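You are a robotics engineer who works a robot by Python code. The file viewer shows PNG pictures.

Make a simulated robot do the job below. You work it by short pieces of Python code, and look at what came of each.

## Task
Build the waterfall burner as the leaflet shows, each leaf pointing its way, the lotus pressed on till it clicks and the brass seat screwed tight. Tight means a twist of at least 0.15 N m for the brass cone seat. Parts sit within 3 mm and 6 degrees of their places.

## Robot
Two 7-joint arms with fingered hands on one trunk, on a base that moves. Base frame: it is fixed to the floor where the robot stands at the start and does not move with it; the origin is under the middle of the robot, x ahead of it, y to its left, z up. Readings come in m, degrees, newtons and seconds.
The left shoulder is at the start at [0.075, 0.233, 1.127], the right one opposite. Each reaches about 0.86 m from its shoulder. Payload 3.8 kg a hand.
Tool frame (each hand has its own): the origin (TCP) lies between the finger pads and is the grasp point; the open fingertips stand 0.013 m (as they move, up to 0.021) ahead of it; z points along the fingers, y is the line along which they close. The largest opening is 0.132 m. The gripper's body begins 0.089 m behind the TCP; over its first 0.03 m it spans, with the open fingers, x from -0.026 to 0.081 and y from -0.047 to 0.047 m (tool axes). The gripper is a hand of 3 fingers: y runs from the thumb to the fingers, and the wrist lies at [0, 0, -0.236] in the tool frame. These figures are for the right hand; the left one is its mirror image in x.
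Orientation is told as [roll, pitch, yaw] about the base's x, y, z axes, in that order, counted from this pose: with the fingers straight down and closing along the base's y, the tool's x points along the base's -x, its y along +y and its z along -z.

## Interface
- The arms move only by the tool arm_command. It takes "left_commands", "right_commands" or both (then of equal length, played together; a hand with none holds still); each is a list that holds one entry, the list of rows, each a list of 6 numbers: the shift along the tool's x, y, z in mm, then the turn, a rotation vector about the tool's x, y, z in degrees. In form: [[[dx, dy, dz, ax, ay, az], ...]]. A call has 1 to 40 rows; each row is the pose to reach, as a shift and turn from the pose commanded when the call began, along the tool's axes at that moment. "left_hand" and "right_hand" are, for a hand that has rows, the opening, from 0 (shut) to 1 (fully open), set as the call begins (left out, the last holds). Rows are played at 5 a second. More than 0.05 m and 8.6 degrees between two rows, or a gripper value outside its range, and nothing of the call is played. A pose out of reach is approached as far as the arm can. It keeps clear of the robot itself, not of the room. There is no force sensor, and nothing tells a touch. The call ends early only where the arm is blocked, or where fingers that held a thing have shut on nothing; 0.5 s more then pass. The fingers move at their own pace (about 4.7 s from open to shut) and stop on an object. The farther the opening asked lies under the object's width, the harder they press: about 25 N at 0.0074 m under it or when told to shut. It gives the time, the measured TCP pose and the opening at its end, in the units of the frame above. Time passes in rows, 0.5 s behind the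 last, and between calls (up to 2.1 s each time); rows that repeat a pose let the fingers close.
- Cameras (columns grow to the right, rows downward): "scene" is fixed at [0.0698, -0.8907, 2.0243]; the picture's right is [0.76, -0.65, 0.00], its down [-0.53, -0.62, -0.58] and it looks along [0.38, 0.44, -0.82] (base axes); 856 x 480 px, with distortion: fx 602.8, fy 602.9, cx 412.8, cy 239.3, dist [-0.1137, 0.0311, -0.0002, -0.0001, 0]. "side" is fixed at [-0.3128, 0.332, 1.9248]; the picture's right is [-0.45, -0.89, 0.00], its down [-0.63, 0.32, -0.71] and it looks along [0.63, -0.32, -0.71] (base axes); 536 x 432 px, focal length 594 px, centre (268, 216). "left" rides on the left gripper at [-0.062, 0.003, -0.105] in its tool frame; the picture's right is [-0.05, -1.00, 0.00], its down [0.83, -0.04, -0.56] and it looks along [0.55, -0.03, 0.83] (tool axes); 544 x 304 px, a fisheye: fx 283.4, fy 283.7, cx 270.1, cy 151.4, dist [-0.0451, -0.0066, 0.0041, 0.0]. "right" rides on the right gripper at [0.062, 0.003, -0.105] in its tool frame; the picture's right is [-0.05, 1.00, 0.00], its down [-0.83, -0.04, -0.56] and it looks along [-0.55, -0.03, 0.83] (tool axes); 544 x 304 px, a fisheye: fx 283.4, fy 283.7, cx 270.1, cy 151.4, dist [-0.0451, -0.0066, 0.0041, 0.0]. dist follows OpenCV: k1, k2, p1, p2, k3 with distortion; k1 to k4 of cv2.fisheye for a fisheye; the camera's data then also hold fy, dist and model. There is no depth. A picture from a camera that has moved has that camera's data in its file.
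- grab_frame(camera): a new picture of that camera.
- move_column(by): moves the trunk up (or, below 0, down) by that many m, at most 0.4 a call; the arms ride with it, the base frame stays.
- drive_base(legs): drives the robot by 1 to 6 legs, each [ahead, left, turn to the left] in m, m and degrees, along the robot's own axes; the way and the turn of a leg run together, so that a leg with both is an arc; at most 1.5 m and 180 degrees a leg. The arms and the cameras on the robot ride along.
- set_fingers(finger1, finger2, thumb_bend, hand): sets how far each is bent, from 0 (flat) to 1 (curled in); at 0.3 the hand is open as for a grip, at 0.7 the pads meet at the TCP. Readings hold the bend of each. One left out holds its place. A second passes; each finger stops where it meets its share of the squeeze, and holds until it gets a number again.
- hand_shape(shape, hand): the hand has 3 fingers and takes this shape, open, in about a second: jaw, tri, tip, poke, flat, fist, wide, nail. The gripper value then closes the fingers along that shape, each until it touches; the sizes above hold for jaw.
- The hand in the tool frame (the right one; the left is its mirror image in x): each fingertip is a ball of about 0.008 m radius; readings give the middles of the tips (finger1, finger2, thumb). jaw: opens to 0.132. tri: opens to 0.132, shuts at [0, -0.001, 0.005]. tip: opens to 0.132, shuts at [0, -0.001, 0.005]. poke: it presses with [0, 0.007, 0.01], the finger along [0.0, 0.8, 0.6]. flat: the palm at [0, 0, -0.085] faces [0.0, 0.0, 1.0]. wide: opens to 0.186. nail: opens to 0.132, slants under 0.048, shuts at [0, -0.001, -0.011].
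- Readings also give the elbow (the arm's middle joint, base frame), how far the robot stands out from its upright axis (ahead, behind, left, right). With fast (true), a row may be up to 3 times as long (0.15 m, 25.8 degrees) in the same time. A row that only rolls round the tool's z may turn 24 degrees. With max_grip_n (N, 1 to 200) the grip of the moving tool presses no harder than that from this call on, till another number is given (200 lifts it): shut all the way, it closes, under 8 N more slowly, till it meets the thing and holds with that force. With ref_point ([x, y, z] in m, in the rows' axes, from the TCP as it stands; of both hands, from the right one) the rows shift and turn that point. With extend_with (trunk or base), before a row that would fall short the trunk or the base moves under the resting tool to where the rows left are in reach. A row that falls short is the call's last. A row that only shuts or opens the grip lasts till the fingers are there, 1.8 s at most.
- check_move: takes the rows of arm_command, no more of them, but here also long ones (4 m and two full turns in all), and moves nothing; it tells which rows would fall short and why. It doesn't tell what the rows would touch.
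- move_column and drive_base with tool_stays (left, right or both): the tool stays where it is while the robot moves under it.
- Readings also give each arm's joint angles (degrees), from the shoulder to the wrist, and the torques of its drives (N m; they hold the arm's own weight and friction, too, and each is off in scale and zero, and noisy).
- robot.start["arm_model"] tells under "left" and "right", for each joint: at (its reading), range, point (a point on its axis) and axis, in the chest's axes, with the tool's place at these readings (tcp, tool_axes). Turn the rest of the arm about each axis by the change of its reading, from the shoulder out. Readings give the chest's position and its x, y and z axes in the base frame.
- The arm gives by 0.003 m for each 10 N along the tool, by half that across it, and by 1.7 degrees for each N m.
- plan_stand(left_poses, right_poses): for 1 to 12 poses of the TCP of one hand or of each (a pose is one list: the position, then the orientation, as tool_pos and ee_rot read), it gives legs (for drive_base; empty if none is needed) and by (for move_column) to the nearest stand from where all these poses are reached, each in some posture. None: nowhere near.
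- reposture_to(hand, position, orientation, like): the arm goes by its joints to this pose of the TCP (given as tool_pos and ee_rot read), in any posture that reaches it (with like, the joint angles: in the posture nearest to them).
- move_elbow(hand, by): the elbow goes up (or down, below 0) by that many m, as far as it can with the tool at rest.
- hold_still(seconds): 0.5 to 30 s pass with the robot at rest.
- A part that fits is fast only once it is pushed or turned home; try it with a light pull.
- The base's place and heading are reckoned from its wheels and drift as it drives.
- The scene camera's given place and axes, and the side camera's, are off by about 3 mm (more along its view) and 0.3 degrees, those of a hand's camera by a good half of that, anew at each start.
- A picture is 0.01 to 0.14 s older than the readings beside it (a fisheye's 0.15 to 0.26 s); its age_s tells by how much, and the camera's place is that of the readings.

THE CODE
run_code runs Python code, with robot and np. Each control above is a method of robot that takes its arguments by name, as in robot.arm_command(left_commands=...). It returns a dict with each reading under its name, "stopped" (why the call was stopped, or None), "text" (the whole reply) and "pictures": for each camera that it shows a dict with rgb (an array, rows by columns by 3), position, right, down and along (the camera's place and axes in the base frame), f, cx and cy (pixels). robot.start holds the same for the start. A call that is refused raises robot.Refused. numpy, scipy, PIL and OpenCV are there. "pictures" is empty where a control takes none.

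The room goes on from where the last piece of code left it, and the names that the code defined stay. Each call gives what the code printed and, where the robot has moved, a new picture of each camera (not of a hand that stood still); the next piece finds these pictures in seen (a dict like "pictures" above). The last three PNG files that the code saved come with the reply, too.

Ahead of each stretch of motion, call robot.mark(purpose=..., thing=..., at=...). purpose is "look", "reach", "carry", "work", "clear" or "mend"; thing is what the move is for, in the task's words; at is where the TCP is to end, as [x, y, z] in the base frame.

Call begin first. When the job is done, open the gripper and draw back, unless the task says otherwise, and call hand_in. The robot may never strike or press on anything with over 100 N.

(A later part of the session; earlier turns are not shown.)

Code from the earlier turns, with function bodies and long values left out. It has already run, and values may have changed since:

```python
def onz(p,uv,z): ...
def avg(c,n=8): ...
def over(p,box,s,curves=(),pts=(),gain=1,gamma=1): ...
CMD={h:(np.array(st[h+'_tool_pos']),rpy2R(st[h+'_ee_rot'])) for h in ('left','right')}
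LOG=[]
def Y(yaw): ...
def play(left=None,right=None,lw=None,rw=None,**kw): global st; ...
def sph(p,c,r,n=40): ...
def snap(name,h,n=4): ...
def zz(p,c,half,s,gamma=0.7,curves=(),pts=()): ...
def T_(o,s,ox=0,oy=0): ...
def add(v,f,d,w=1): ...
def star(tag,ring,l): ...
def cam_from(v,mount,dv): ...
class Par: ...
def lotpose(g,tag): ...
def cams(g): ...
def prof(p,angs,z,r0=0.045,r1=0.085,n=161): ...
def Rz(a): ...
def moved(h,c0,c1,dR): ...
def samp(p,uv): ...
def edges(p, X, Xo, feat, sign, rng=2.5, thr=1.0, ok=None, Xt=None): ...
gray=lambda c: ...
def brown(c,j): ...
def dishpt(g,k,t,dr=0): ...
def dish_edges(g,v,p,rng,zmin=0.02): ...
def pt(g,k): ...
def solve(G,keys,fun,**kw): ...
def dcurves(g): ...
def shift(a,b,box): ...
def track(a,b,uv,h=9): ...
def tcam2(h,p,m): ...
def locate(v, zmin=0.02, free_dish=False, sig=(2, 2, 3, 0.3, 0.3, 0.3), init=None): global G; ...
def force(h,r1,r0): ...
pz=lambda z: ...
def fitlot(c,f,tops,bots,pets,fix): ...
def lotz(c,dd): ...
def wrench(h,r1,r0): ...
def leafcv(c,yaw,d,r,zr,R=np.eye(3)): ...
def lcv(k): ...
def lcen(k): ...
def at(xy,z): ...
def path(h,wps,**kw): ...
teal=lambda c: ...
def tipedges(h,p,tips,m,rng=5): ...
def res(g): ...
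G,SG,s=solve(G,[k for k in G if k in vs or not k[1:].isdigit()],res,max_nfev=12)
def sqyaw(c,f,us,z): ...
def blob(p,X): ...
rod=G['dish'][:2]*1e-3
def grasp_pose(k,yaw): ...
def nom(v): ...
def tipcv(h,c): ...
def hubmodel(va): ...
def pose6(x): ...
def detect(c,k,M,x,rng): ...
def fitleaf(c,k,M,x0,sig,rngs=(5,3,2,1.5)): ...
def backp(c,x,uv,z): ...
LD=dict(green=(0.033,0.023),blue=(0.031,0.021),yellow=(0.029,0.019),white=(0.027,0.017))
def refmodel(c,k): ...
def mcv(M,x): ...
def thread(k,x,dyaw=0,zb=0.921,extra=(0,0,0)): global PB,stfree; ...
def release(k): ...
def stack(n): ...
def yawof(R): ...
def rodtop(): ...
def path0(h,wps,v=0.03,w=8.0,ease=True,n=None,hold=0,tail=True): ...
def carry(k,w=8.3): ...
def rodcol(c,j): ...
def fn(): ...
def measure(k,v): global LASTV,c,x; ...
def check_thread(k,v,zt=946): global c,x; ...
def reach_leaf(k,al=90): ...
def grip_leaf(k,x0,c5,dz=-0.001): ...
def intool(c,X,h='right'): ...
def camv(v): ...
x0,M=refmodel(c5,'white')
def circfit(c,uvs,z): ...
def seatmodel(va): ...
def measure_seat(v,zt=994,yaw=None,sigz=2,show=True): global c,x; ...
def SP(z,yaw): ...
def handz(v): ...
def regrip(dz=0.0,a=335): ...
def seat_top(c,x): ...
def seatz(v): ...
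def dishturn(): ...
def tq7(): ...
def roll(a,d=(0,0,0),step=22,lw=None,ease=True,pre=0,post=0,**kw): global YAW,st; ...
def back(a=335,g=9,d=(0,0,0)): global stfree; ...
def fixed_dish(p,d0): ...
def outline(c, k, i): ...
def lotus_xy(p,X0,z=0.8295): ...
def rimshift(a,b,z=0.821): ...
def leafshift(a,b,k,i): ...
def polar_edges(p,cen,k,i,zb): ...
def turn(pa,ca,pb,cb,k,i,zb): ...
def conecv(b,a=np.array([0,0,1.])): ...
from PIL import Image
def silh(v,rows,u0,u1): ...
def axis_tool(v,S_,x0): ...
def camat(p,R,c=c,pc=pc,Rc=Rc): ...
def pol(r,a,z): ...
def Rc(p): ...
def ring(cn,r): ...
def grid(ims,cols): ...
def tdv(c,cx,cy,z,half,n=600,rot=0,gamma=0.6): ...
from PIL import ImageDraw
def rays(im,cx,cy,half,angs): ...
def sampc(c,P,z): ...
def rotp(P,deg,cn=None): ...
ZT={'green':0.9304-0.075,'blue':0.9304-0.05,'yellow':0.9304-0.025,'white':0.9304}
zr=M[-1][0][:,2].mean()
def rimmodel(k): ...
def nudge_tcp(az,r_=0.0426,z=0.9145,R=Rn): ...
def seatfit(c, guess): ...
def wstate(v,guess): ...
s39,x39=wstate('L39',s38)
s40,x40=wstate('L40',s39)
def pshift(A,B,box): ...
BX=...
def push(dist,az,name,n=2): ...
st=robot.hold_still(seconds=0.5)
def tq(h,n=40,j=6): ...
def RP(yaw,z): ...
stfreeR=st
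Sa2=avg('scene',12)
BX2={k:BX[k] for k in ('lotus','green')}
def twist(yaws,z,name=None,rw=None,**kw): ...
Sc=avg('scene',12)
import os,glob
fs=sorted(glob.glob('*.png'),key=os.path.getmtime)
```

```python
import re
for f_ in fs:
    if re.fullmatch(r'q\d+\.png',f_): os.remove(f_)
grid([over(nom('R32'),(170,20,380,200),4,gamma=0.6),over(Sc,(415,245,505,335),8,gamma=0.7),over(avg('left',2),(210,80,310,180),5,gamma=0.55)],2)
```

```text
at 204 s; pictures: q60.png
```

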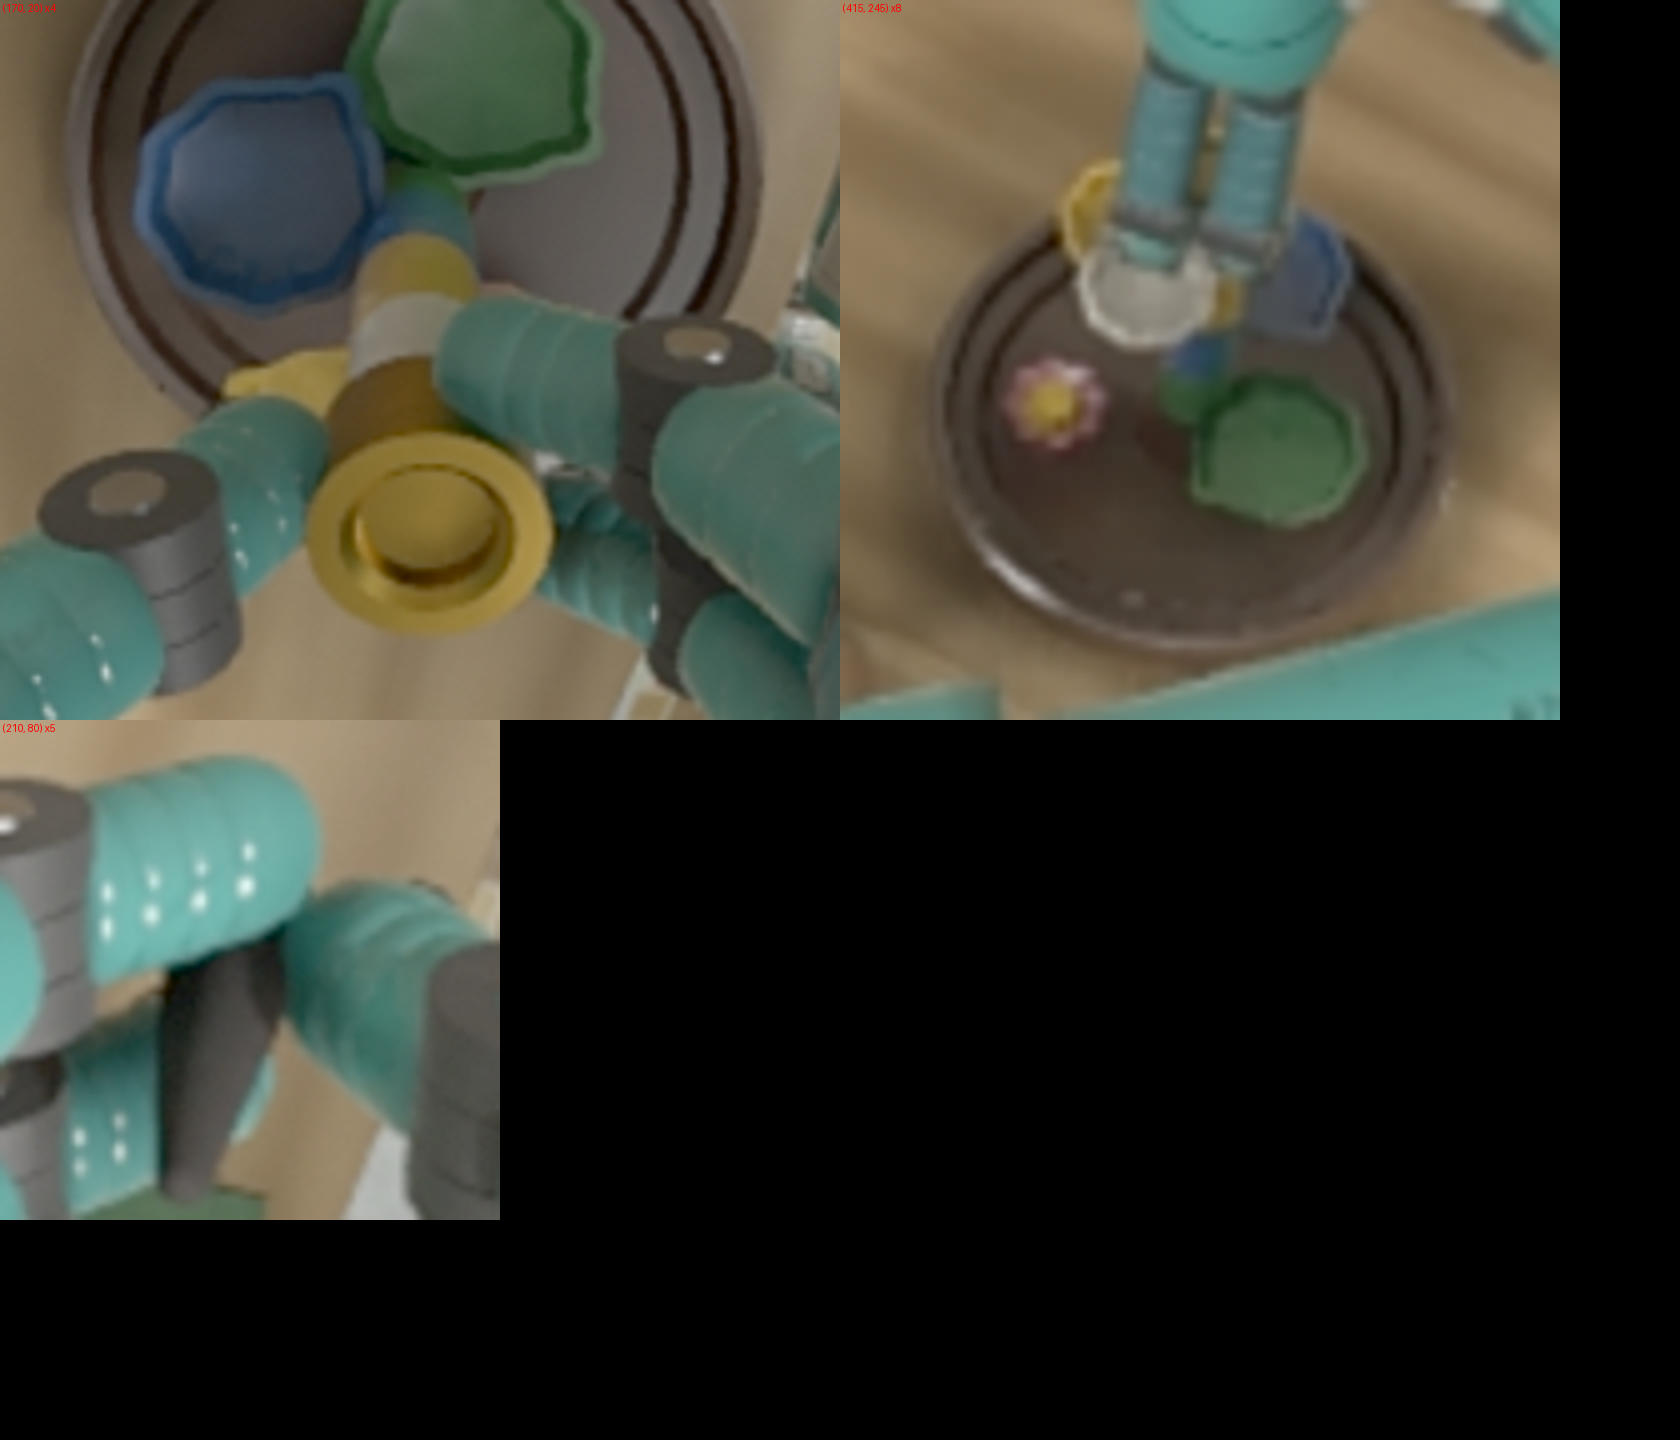

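```python
locate('R32',zmin=0.2,sig=(5,5,3,.01,.01,.4),init=np.array([1.5,-7.5,-0.5,0,0,0])); c=camv('R32')
print('seat (dish axis) in tool',intool(c,at(rod,0.953),'right')*1e3)
cn_=nom('R32'); print('seat seen',intool(cn_,onz(cn_,[170+430/4,20+531/4],0.9465+0.0045),'right')*1e3)
pa=onz(Sa2,[433,304],0.82); pb=onz(Sa2,[433-1.75,304+0.1],0.82); print('dish moved',(pb-pa)*1e3)
```

```text
R32 dev [ 2.14 -6.43 -0.38 -0.    0.   -0.05] sd [0.07 0.09 0.18 0.01 0.01 0.39] n 96 med 0.14
seat (dish axis) in tool [-4.55840218  2.61320232 -5.98015756]
seat seen [-4.99268505  3.36121543 -3.59770853]
dish moved [-3.19106291e+00  2.40287646e+00 -2.22044605e-13]
at 204 s; pictures: none, as the robot has not moved
```

```python
axr=np.array([0.599,-0.4307]); p0,R0=CMD['right']
pu=at(axr,0.949)-R0@np.array([-0.0045,0.0026,0])
NEST=np.array([0.0045,0.0008,0]); pg=RP(117,0.949)[0]
print(p0,pu,pg)
poses=[((p0+pu)/2,R0),(pu,R0),(pu,R0),(pu+(pg-pu)*0.2,R0),(pu+(pg-pu)*0.6,R0),(pg,R0),(pg,R0)]
robot.mark(purpose='mend',thing='brass seat',at=[float(v) for v in pg])
play(right=poses,rw=0.036); stfreeR=st
snap('R33','right'); locate('R33',zmin=0.2,sig=(5,5,3,.01,.01,.4),init=np.array([3,-4.5,-1,0,0,0])); c=camv('R33')
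print('seat in tool',intool(c,at(rod,0.953),'right')*1e3)
Sc=avg('scene',12); print({k:pshift(Sa2,Sc,bx).tolist() for k,bx in BX2.items()})
over(c,(170,0,380,200),4,[ring(at(rod,0.953),0.013)],gamma=0.6).save(fn())
```

```text
[ 0.60489916 -0.43023533  0.9465    ] [ 0.60335957 -0.43352915  0.949     ] [ 0.59766985 -0.42632728  0.949     ]
right pos [0.5986, -0.4262, 0.9495] rot [0.1, -0.1, 117.2] err mm [0.9 0.1 0.5] w 0.0347 bend [0.59, 0.59, 0.6]
   tips [[0.0113, 0.0257, 0.0046], [-0.0117, 0.0259, 0.005], [0.0002, -0.027, 0.004]] q [101.1, 71.6, -61.7, 123.5, -79.7, 94.3, 62.8] tq [12.48, 3.94, 6.21, -1.36, 0.02, 0.02, -0.04]
   t 205.3 stopped None chest [0.1869, -0.3486, 1.1123]
["right joints allow a turn about the tool's z of: [110.0, -230.0]"]
R33 off [ 1.  -0.7 -1.8] [0.02 0.2  0.21]
R33 dev [ 2.24 -3.92 -1.56 -0.    0.   -0.  ] sd [0.12 0.12 0.18 0.01 0.01 0.4 ] n 74 med 0.11
seat in tool [ 4.37407321 -0.87028071 -4.65955782]
{'lotus': [-1.75, -0.77], 'green': [-2.04, 0.9], 'white': [-2.5, -0.03], 'rim': [-1.66, 0.3]}
at 205 s; pictures: scene, right, side, q61.png
```

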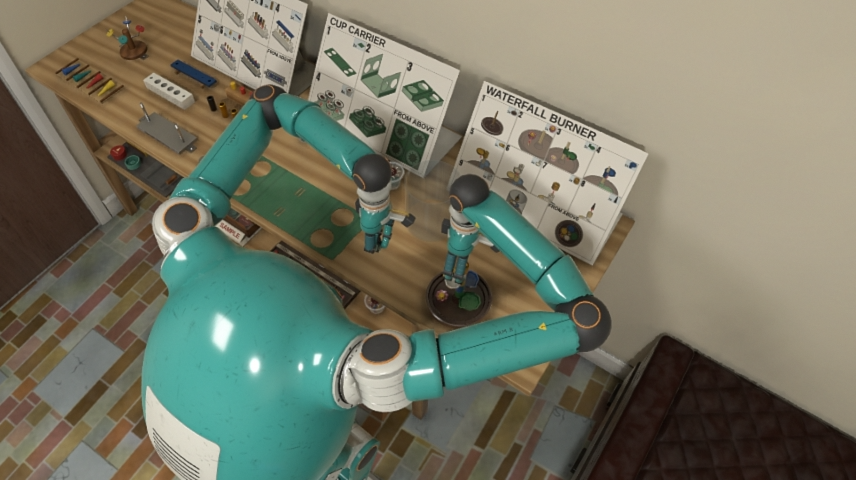

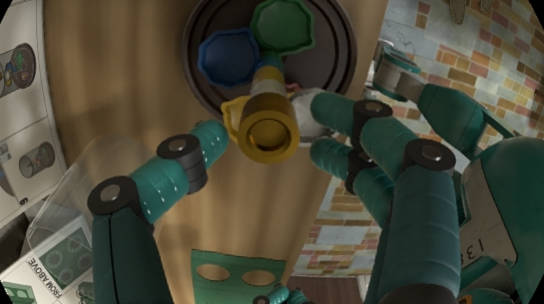

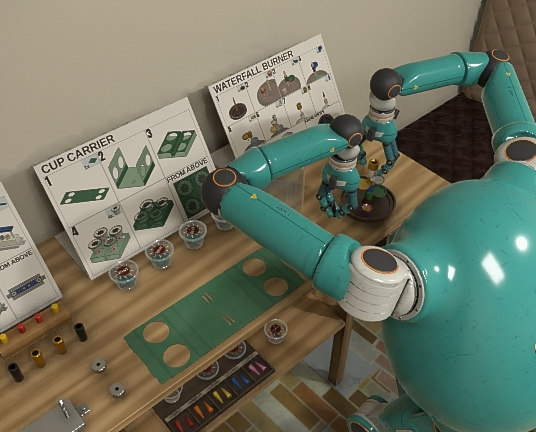

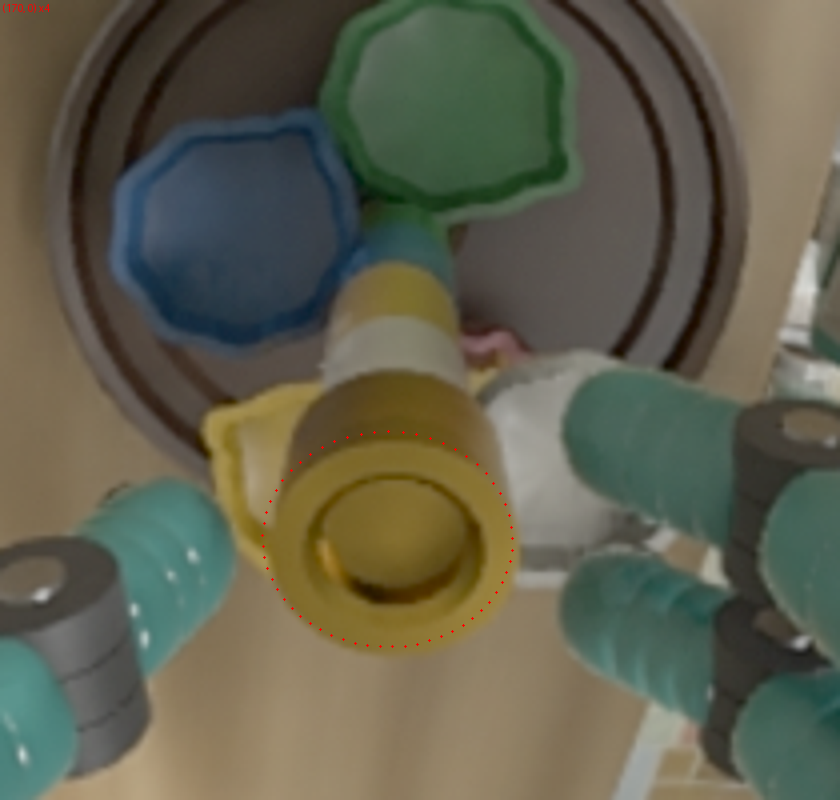

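```python
axr=(pg+R0@np.array([0.0038,-0.0003,0]))[:2]; NEST=np.array([0.0043,0.0013,0]); print(axr)
Sa2=avg('scene',12)
BX2={'lotus':(435,289,448,302),'green':(459,292,482,312),'white':(449,282,462,289),'rim':(425,290,437,318)}
twist([117]*3,0.949,rw=0.0)
twist([117,116,111,104,98,97,97],0.9445,'R34')
```

```text
[ 0.59966231 -0.42957691]
right pos [0.5979, -0.4243, 0.9482] rot [0.1, -0.1, 117.2] err mm [-1.   0.9 -0.8] w 0.0177 bend [0.62, 0.66, 0.65]
   tips [[0.0124, 0.0207, 0.0059], [-0.0122, 0.0138, 0.0051], [-0.0001, -0.0186, 0.0042]] q [101.1, 71.4, -61.7, 123.1, -79.7, 94.4, 62.7] tq [12.19, 4.3, 6.08, -0.83, 0.04, -0.01, -0.01]
   t 206.4 stopped None chest [0.187, -0.3486, 1.1123]
["right joints allow a turn about the tool's z of: [110.0, -230.0]"]
force [ 0.2 -0.1  0.7] twist 0.002
{'lotus': [-0.0, -0.0], 'green': [0.01, 0.03], 'white': [0.34, 0.05], 'rim': [0.0, 0.0]}
right pos [0.6018, -0.4244, 0.9456] rot [0.2, 0.1, 96.8] err mm [1.4 0.8 1.1] w 0.0143 bend [0.63, 0.76, 0.66]
   tips [[0.0117, 0.0199, 0.0052], [-0.0121, -0.0051, -0.002], [-0.0001, -0.013, 0.0026]] q [102.6, 71.7, -64.5, 122.8, -79.8, 92.8, 82.6] tq [11.43, 5.07, 5.07, -0.24, 0.68, 0.74, -0.04]
   t 208.1 stopped None chest [0.1872, -0.3484, 1.1124]
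["right joints allow a turn about the tool's z of: [90.0, -250.0]"]
force [2.9 3.1 1. ] twist -0.028
{'lotus': [1.04, 0.21], 'green': [0.59, 1.56], 'white': [1.75, 0.56], 'rim': [0.99, 0.73]}
R34 off [ 1.4  1.  -0.3] [-0.19  0.31 -0.17]
at 208 s; pictures: scene, right, side
```

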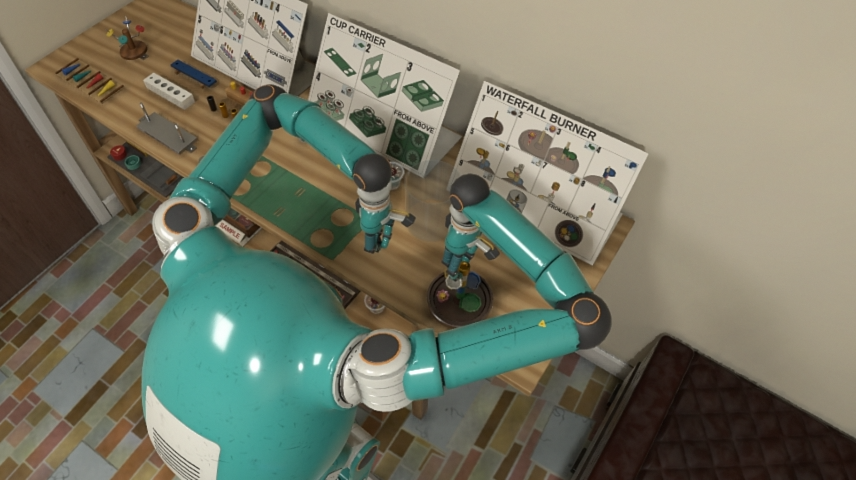

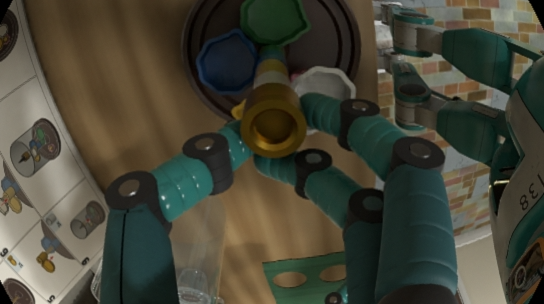

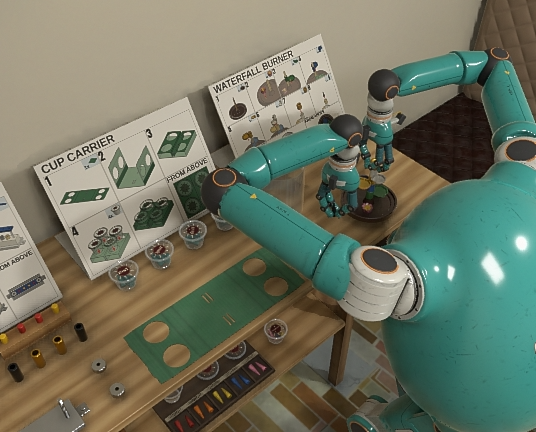

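```python
Sc=avg('scene',12)
locate('R34',zmin=0.2,sig=(5,5,3,.01,.01,.4),init=np.array([2,1,-1,0,0,0])); c=camv('R34')
print('seat in tool',intool(c,at(rod,0.953),'right')*1e3)
grid([over(c,(170,0,380,200),4,dcurves(G)[:4]+[ring(at(rod,0.953),0.013)],gamma=0.6),over(Sc,(415,245,505,335),8,gamma=0.7)],2)
```

```text
R34 dev [ 2.05  1.02 -1.39  0.   -0.01 -0.22] sd [0.1  0.11 0.18 0.01 0.01 0.48] n 82 med 0.14
seat in tool [ 9.58792046  0.91561324 -8.98329586]
at 208 s; pictures: q63.png
```

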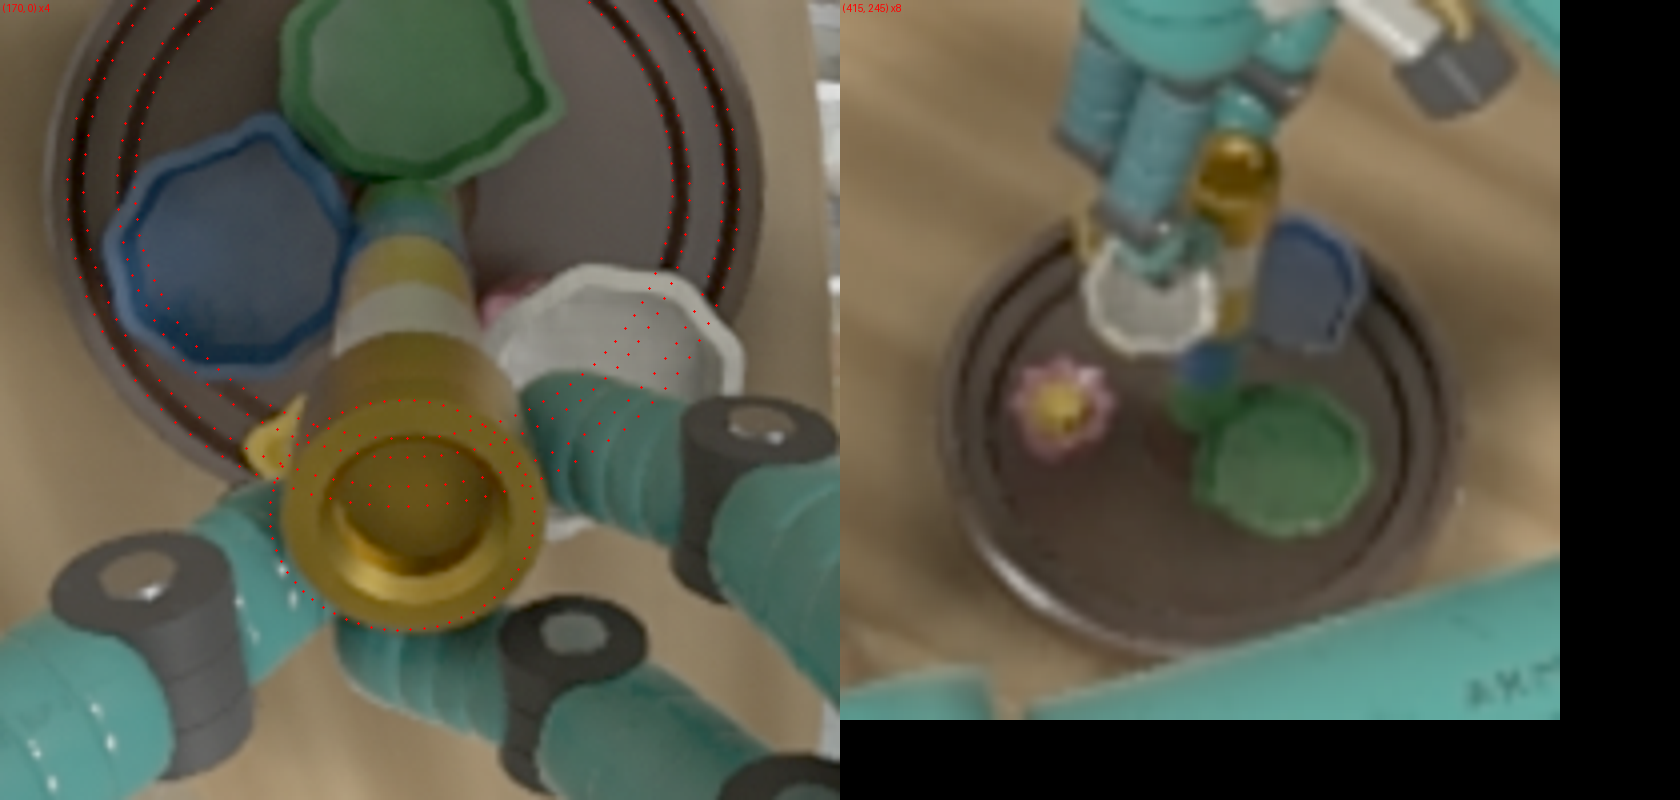

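```python
def polar_img(c,s,r0=0.006,r1=0.015,nr=90,na=720):
    rr=np.linspace(r0,r1,nr); aa=np.radians(np.arange(na)*360/na)
    P=np.c_[(s[0]+rr[:,None]*np.cos(aa)).ravel(),(s[1]+rr[:,None]*np.sin(aa)).ravel()]
    return sampc(c,P,s[2]).reshape(nr,na,3)
ims=[]
for v,s in (('L39',s39),('L40',s40),('L41',push.s)):
    I=polar_img(nom(v),s); ims.append(Image.fromarray((255*np.clip(I/200,0,1)**0.7).astype(np.uint8)).resize((1440,270),Image.BICUBIC))
for v in ('R30','R31'):
    I=polar_img(camv(v),at(rod,0.953)); ims.append(Image.fromarray((255*np.clip(I/230,0,1)**0.7).astype(np.uint8)).resize((1440,270),Image.BICUBIC))
grid(ims,1)
grid([zz(nom('L41'),push.s,55,8,0.7),zz(camv('R31'),at(rod,0.953),37,12,0.9)],2)
```

```text
at 208 s; pictures: q64.png, q65.png
```

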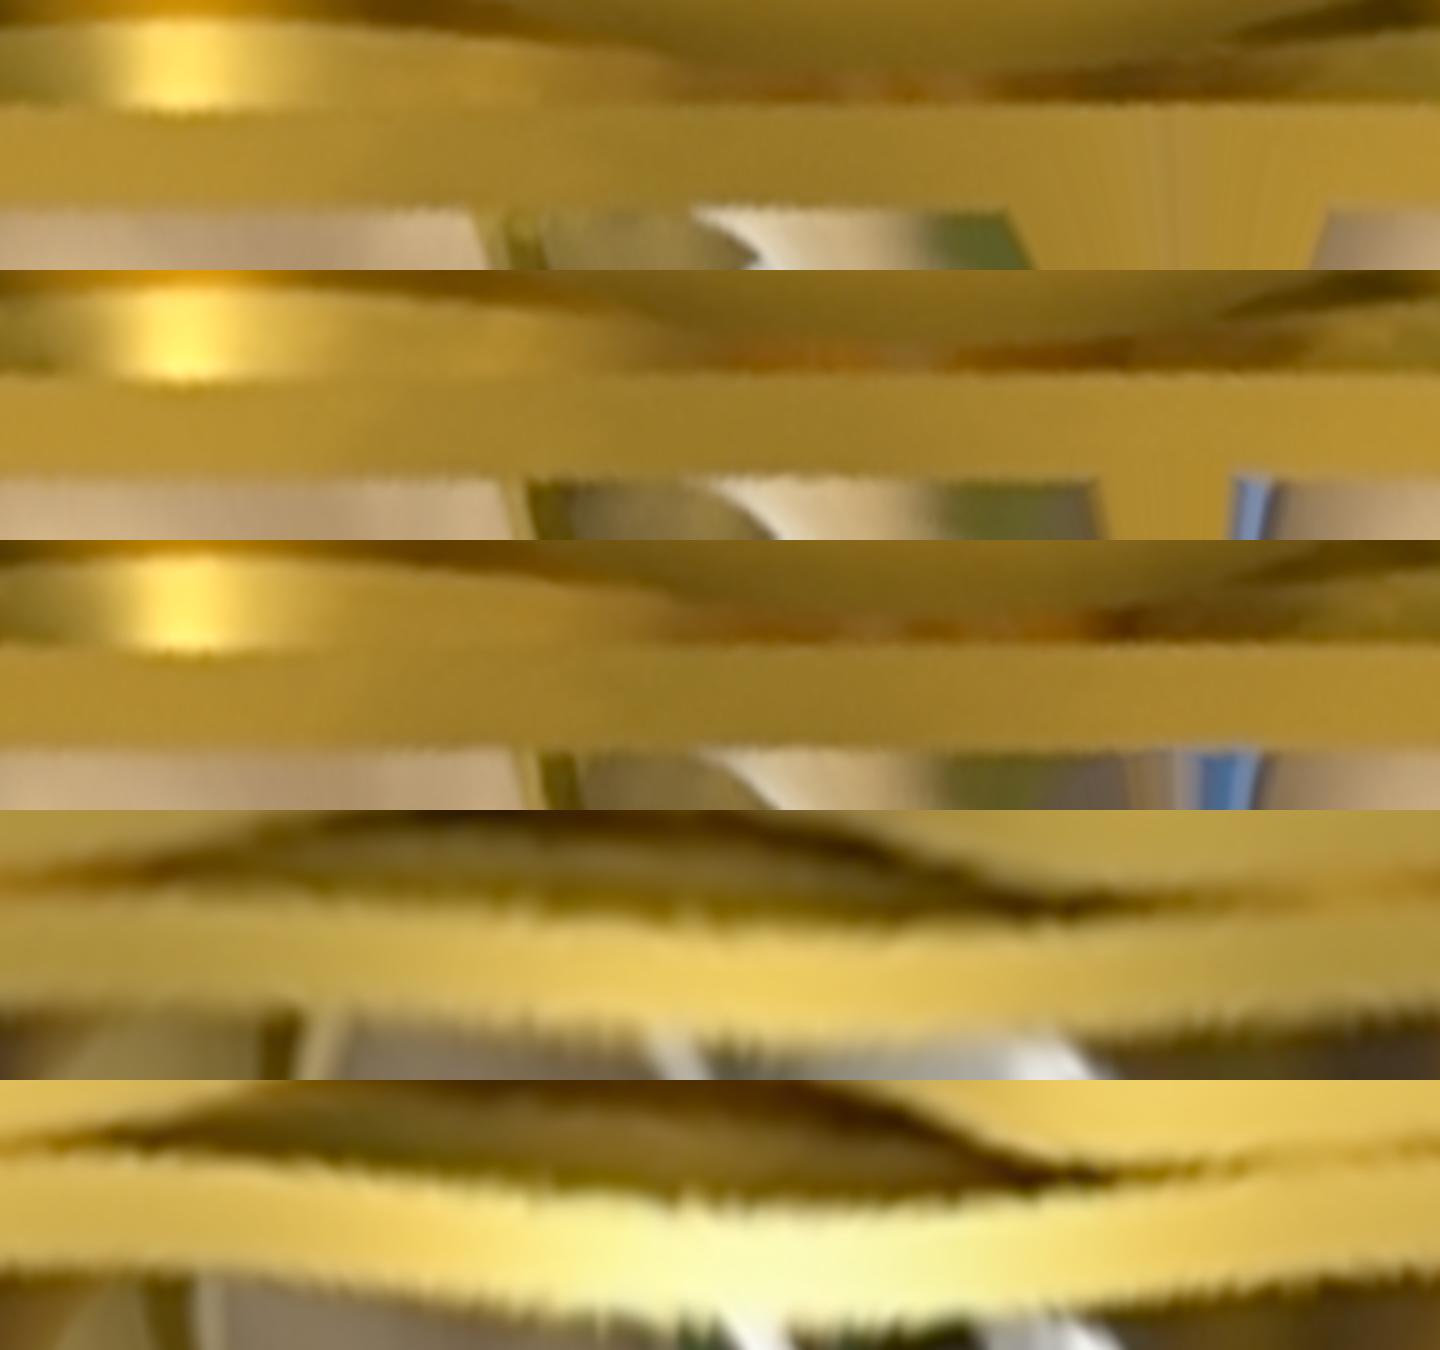

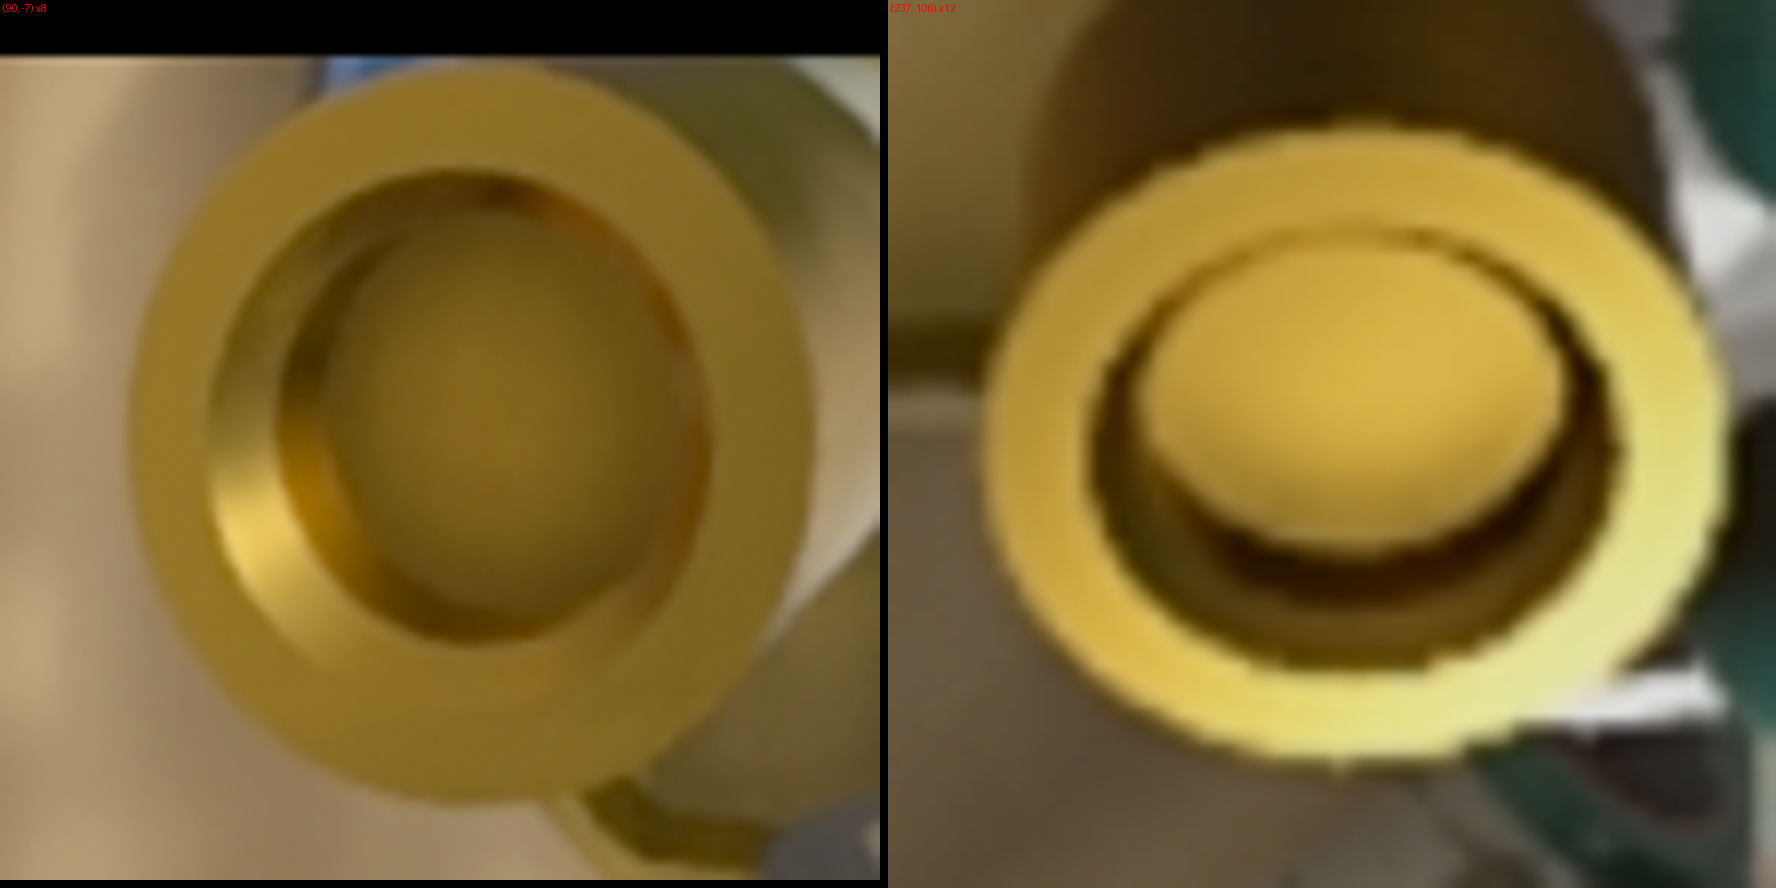

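```python
pa=onz(Sa2,[431,304],0.82); pb=onz(Sa2,[431+0.97,304+0.73],0.82); print('dish moved',(pb-pa)*1e3)
axr=np.array([0.5997,-0.4303])+(pb-pa)[:2]; print(axr)
def lf2w(x,t,phi): a_=np.radians(phi); return axr+np.array([x*np.cos(a_)-t*np.sin(a_),x*np.sin(a_)+t*np.cos(a_)])
phi=177.7; Rg=Y(phi-94); pgl=at(lf2w(0.0161,-0.0003,phi),0.921)
p0,R0=CMD['right']; dl=R0.T@(pgl-p0); print(p0,pgl,dl, 'axis in cmd tool',R0.T@(at(axr,0.9445)-p0))
sm=lambda u: (lambda v: v*v*(3-2*v))(np.clip(u,0,1))
poses=[]
for i in range(1,19):
    t_=i*0.2
    x_=-0.0045*sm(t_/0.5)+(dl[0]+0.0045)*sm((t_-1.3)/1.4); y_=dl[1]*sm((t_-0.4)/2.2); z_=dl[2]*sm((t_-1.9)/1.4)
    poses.append((p0+R0@np.array([x_,y_,z_]),Y(97+(phi-94-97)*sm((t_-1.0)/1.8))))
robot.mark(purpose='mend',thing='white leaf',at=[float(v) for v in pgl])
play(right=poses,rw=0.068); stfreeR=st
snap('R35','right'); locate('R35',zmin=0.2,sig=(5,5,3,.01,.01,.4),init=np.r_[(rod-axr)*1e3,-1,0,0,0]); c=camv('R35')
print('axis in tool',intool(c,at(rod,0.915),'right')*1e3)
Sc=avg('scene',12); print({k:pshift(Sa2,Sc,bx).tolist() for k,bx in BX2.items()})
grid([over(c,(120,0,420,230),4,dcurves(G)[:4]+[ring(at(rod,0.953),0.013),ring(pol(0.027,phi,0.9155),0.018)],gamma=0.6),over(Sc,(415,245,505,335),8,gamma=0.7)],1)
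```

```text
dish moved [ 0.41569614 -2.85279297  0.        ]
[ 0.6001157  -0.43315279]
[ 0.60042859 -0.42515053  0.9445    ] [ 0.58404071 -0.43220691  0.921     ] [0.00500661 0.01712568 0.0235    ] axis in cmd tool [0.00790449 0.00128579 0.        ]
right pos [0.5839, -0.4323, 0.9214] rot [0.1, 0.0, 83.9] err mm [-0.1 -0.1  0.4] w 0.067 bend [0.5, 0.5, 0.5]
   tips [[0.0118, 0.0406, 0.0044], [-0.0124, 0.0414, 0.0045], [-0.0002, -0.0429, 0.0045]] q [99.9, 73.0, -65.6, 127.7, -82.5, 90.1, 98.2] tq [11.59, 4.09, 6.04, -0.92, 0.03, 0.0, -0.01]
   t 211.7 stopped None chest [0.1869, -0.3486, 1.1124]
["right joints allow a turn about the tool's z of: [70.0, -270.0]"]
R35 off [-0.7 -0.8 -0.3] [-0.21  0.13  0.24]
R35 dev [ 1.29  0.14 -0.46 -0.   -0.    0.01] sd [0.05 0.14 0.18 0.01 0.01 0.4 ] n 103 med 0.08
axis in tool [ -0.29257319 -17.4013204    6.44193889]
{'lotus': [0.7, 0.62], 'green': [0.58, 1.69], 'white': [1.12, 0.67], 'rim': [0.94, 0.74]}
at 212 s; pictures: scene, right, side, q66.png
```

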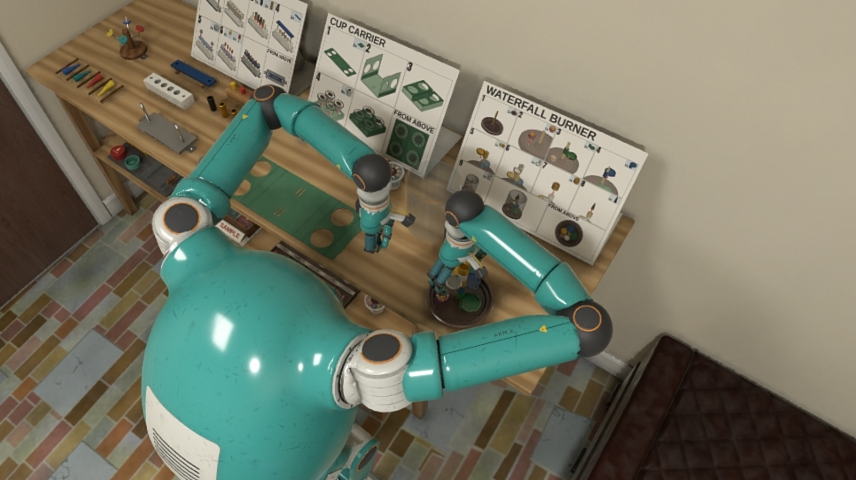

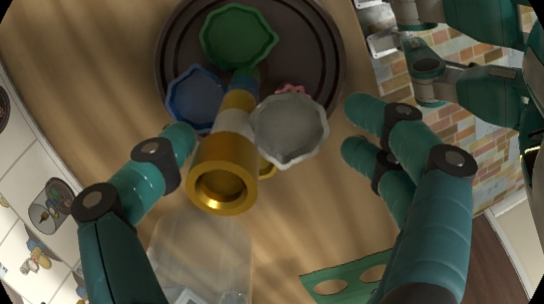

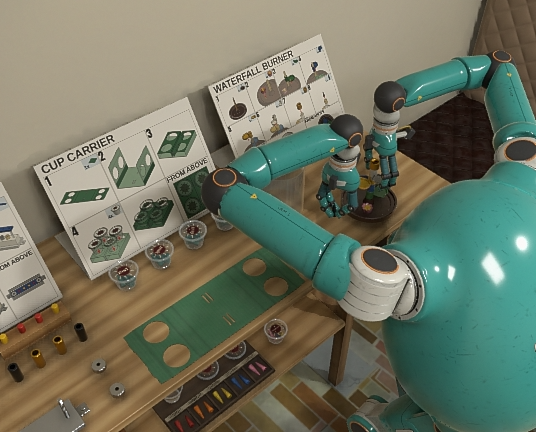

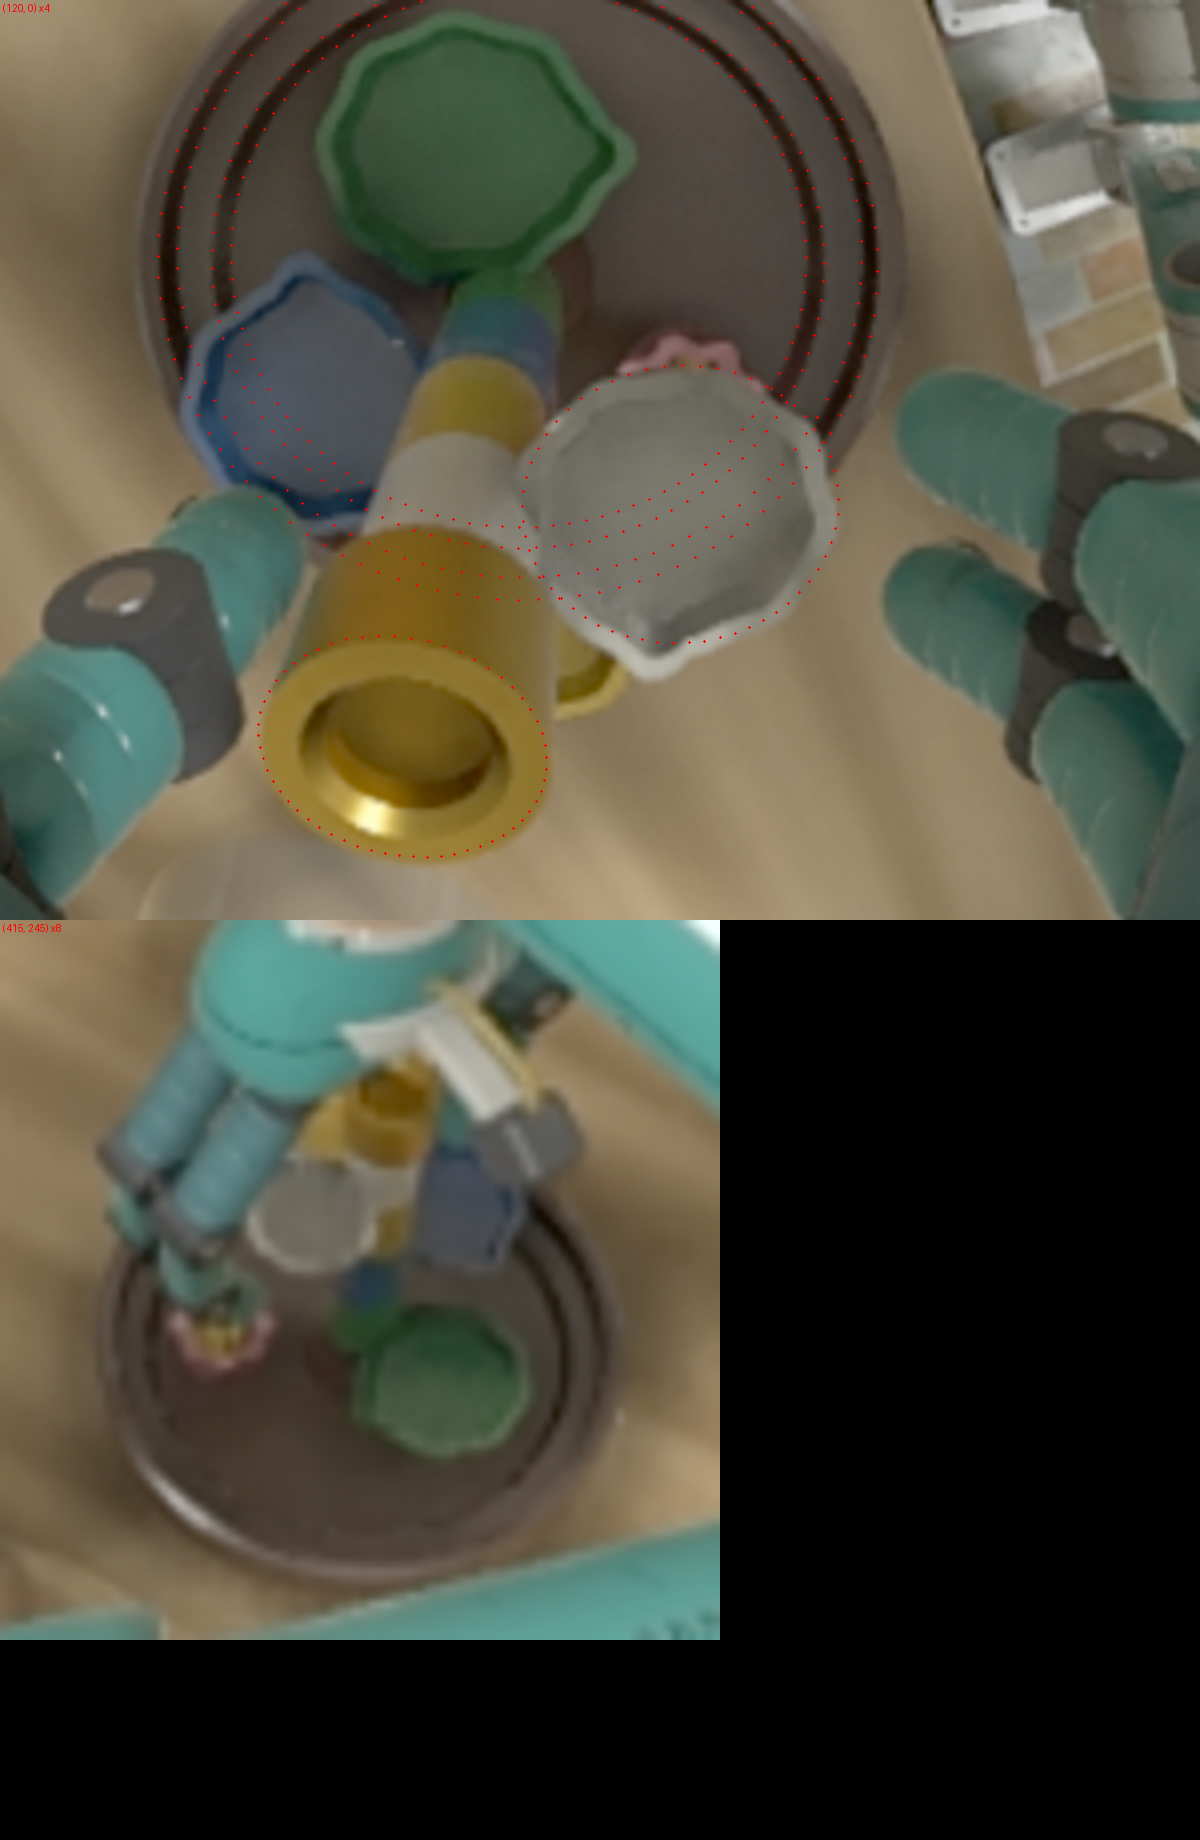

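```python
from scipy.ndimage import gaussian_filter
def leafgrid(k,step=0.0004):
    d,r_=LD[k]; s=np.arange(-r_-0.008,r_+0.008,step); X,Yy=np.meshgrid(s,s[::-1]); return X+d,Yy
def leafimg(c,k,ang,dx=0,dy=0,dz=0):
    X,Yy=leafgrid(k); P=rotp(np.c_[X.ravel()+dx,Yy.ravel()+dy]+rod,ang)
    return sampc(c,P,ZT[k]+zr+0.001+dz).reshape(X.shape+(3,))
def showleaves(items):
    ims=[]
    for v,k,ang in items:
        if k=='lotus':
            im=tdv(camv(v),rod[0]+0.0396,rod[1],0.830,0.03,n=480,rot=ang); d0,r0=0.0396,0.015
        else:
            d0,r0=LD[k][0],LD[k][1]+0.001; im=tdv(camv(v),rod[0]+d0,rod[1],ZT[k]+zr+0.001,0.03,n=480,rot=ang)
        d_=ImageDraw.Draw(im)
        for u in range(0,480,16): d_.ellipse([u-1,238.5,u+1,240.5],fill='red')
        for a_ in range(0,360,6):
            u=239.5+r0*np.cos(np.radians(a_))/0.06*479; w_=239.5-r0*np.sin(np.radians(a_))/0.06*479; d_.ellipse([u-1,w_-1,u+1,w_+1],fill='red')
        d_.text((4,4),f'{v} {k} {ang:.1f}',fill='white'); ims.append(im)
    return ims
c=camv('R35')
xw,_=fitleaf(c,'white',M[-1:],np.r_[rod*1e3,931.2,0,0,177],np.array([1,1,.3,.01,.01,5]))
grid(showleaves([('R8','lotus',149.6),('R14','green',-75.4),('R20','blue',14.6),('L20','white',194.6),('R35','lotus',139.5),('R35','green',-85.5),('R35','blue',4.5),('R35','white',184.5)]),4)
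```

```text
white [ 601.68 -434.35  931.4     0.     -0.    178.95] [0.05 0.27 0.31 0.01 0.01 0.37] 54 0.19
at 212 s; pictures: q67.png
```

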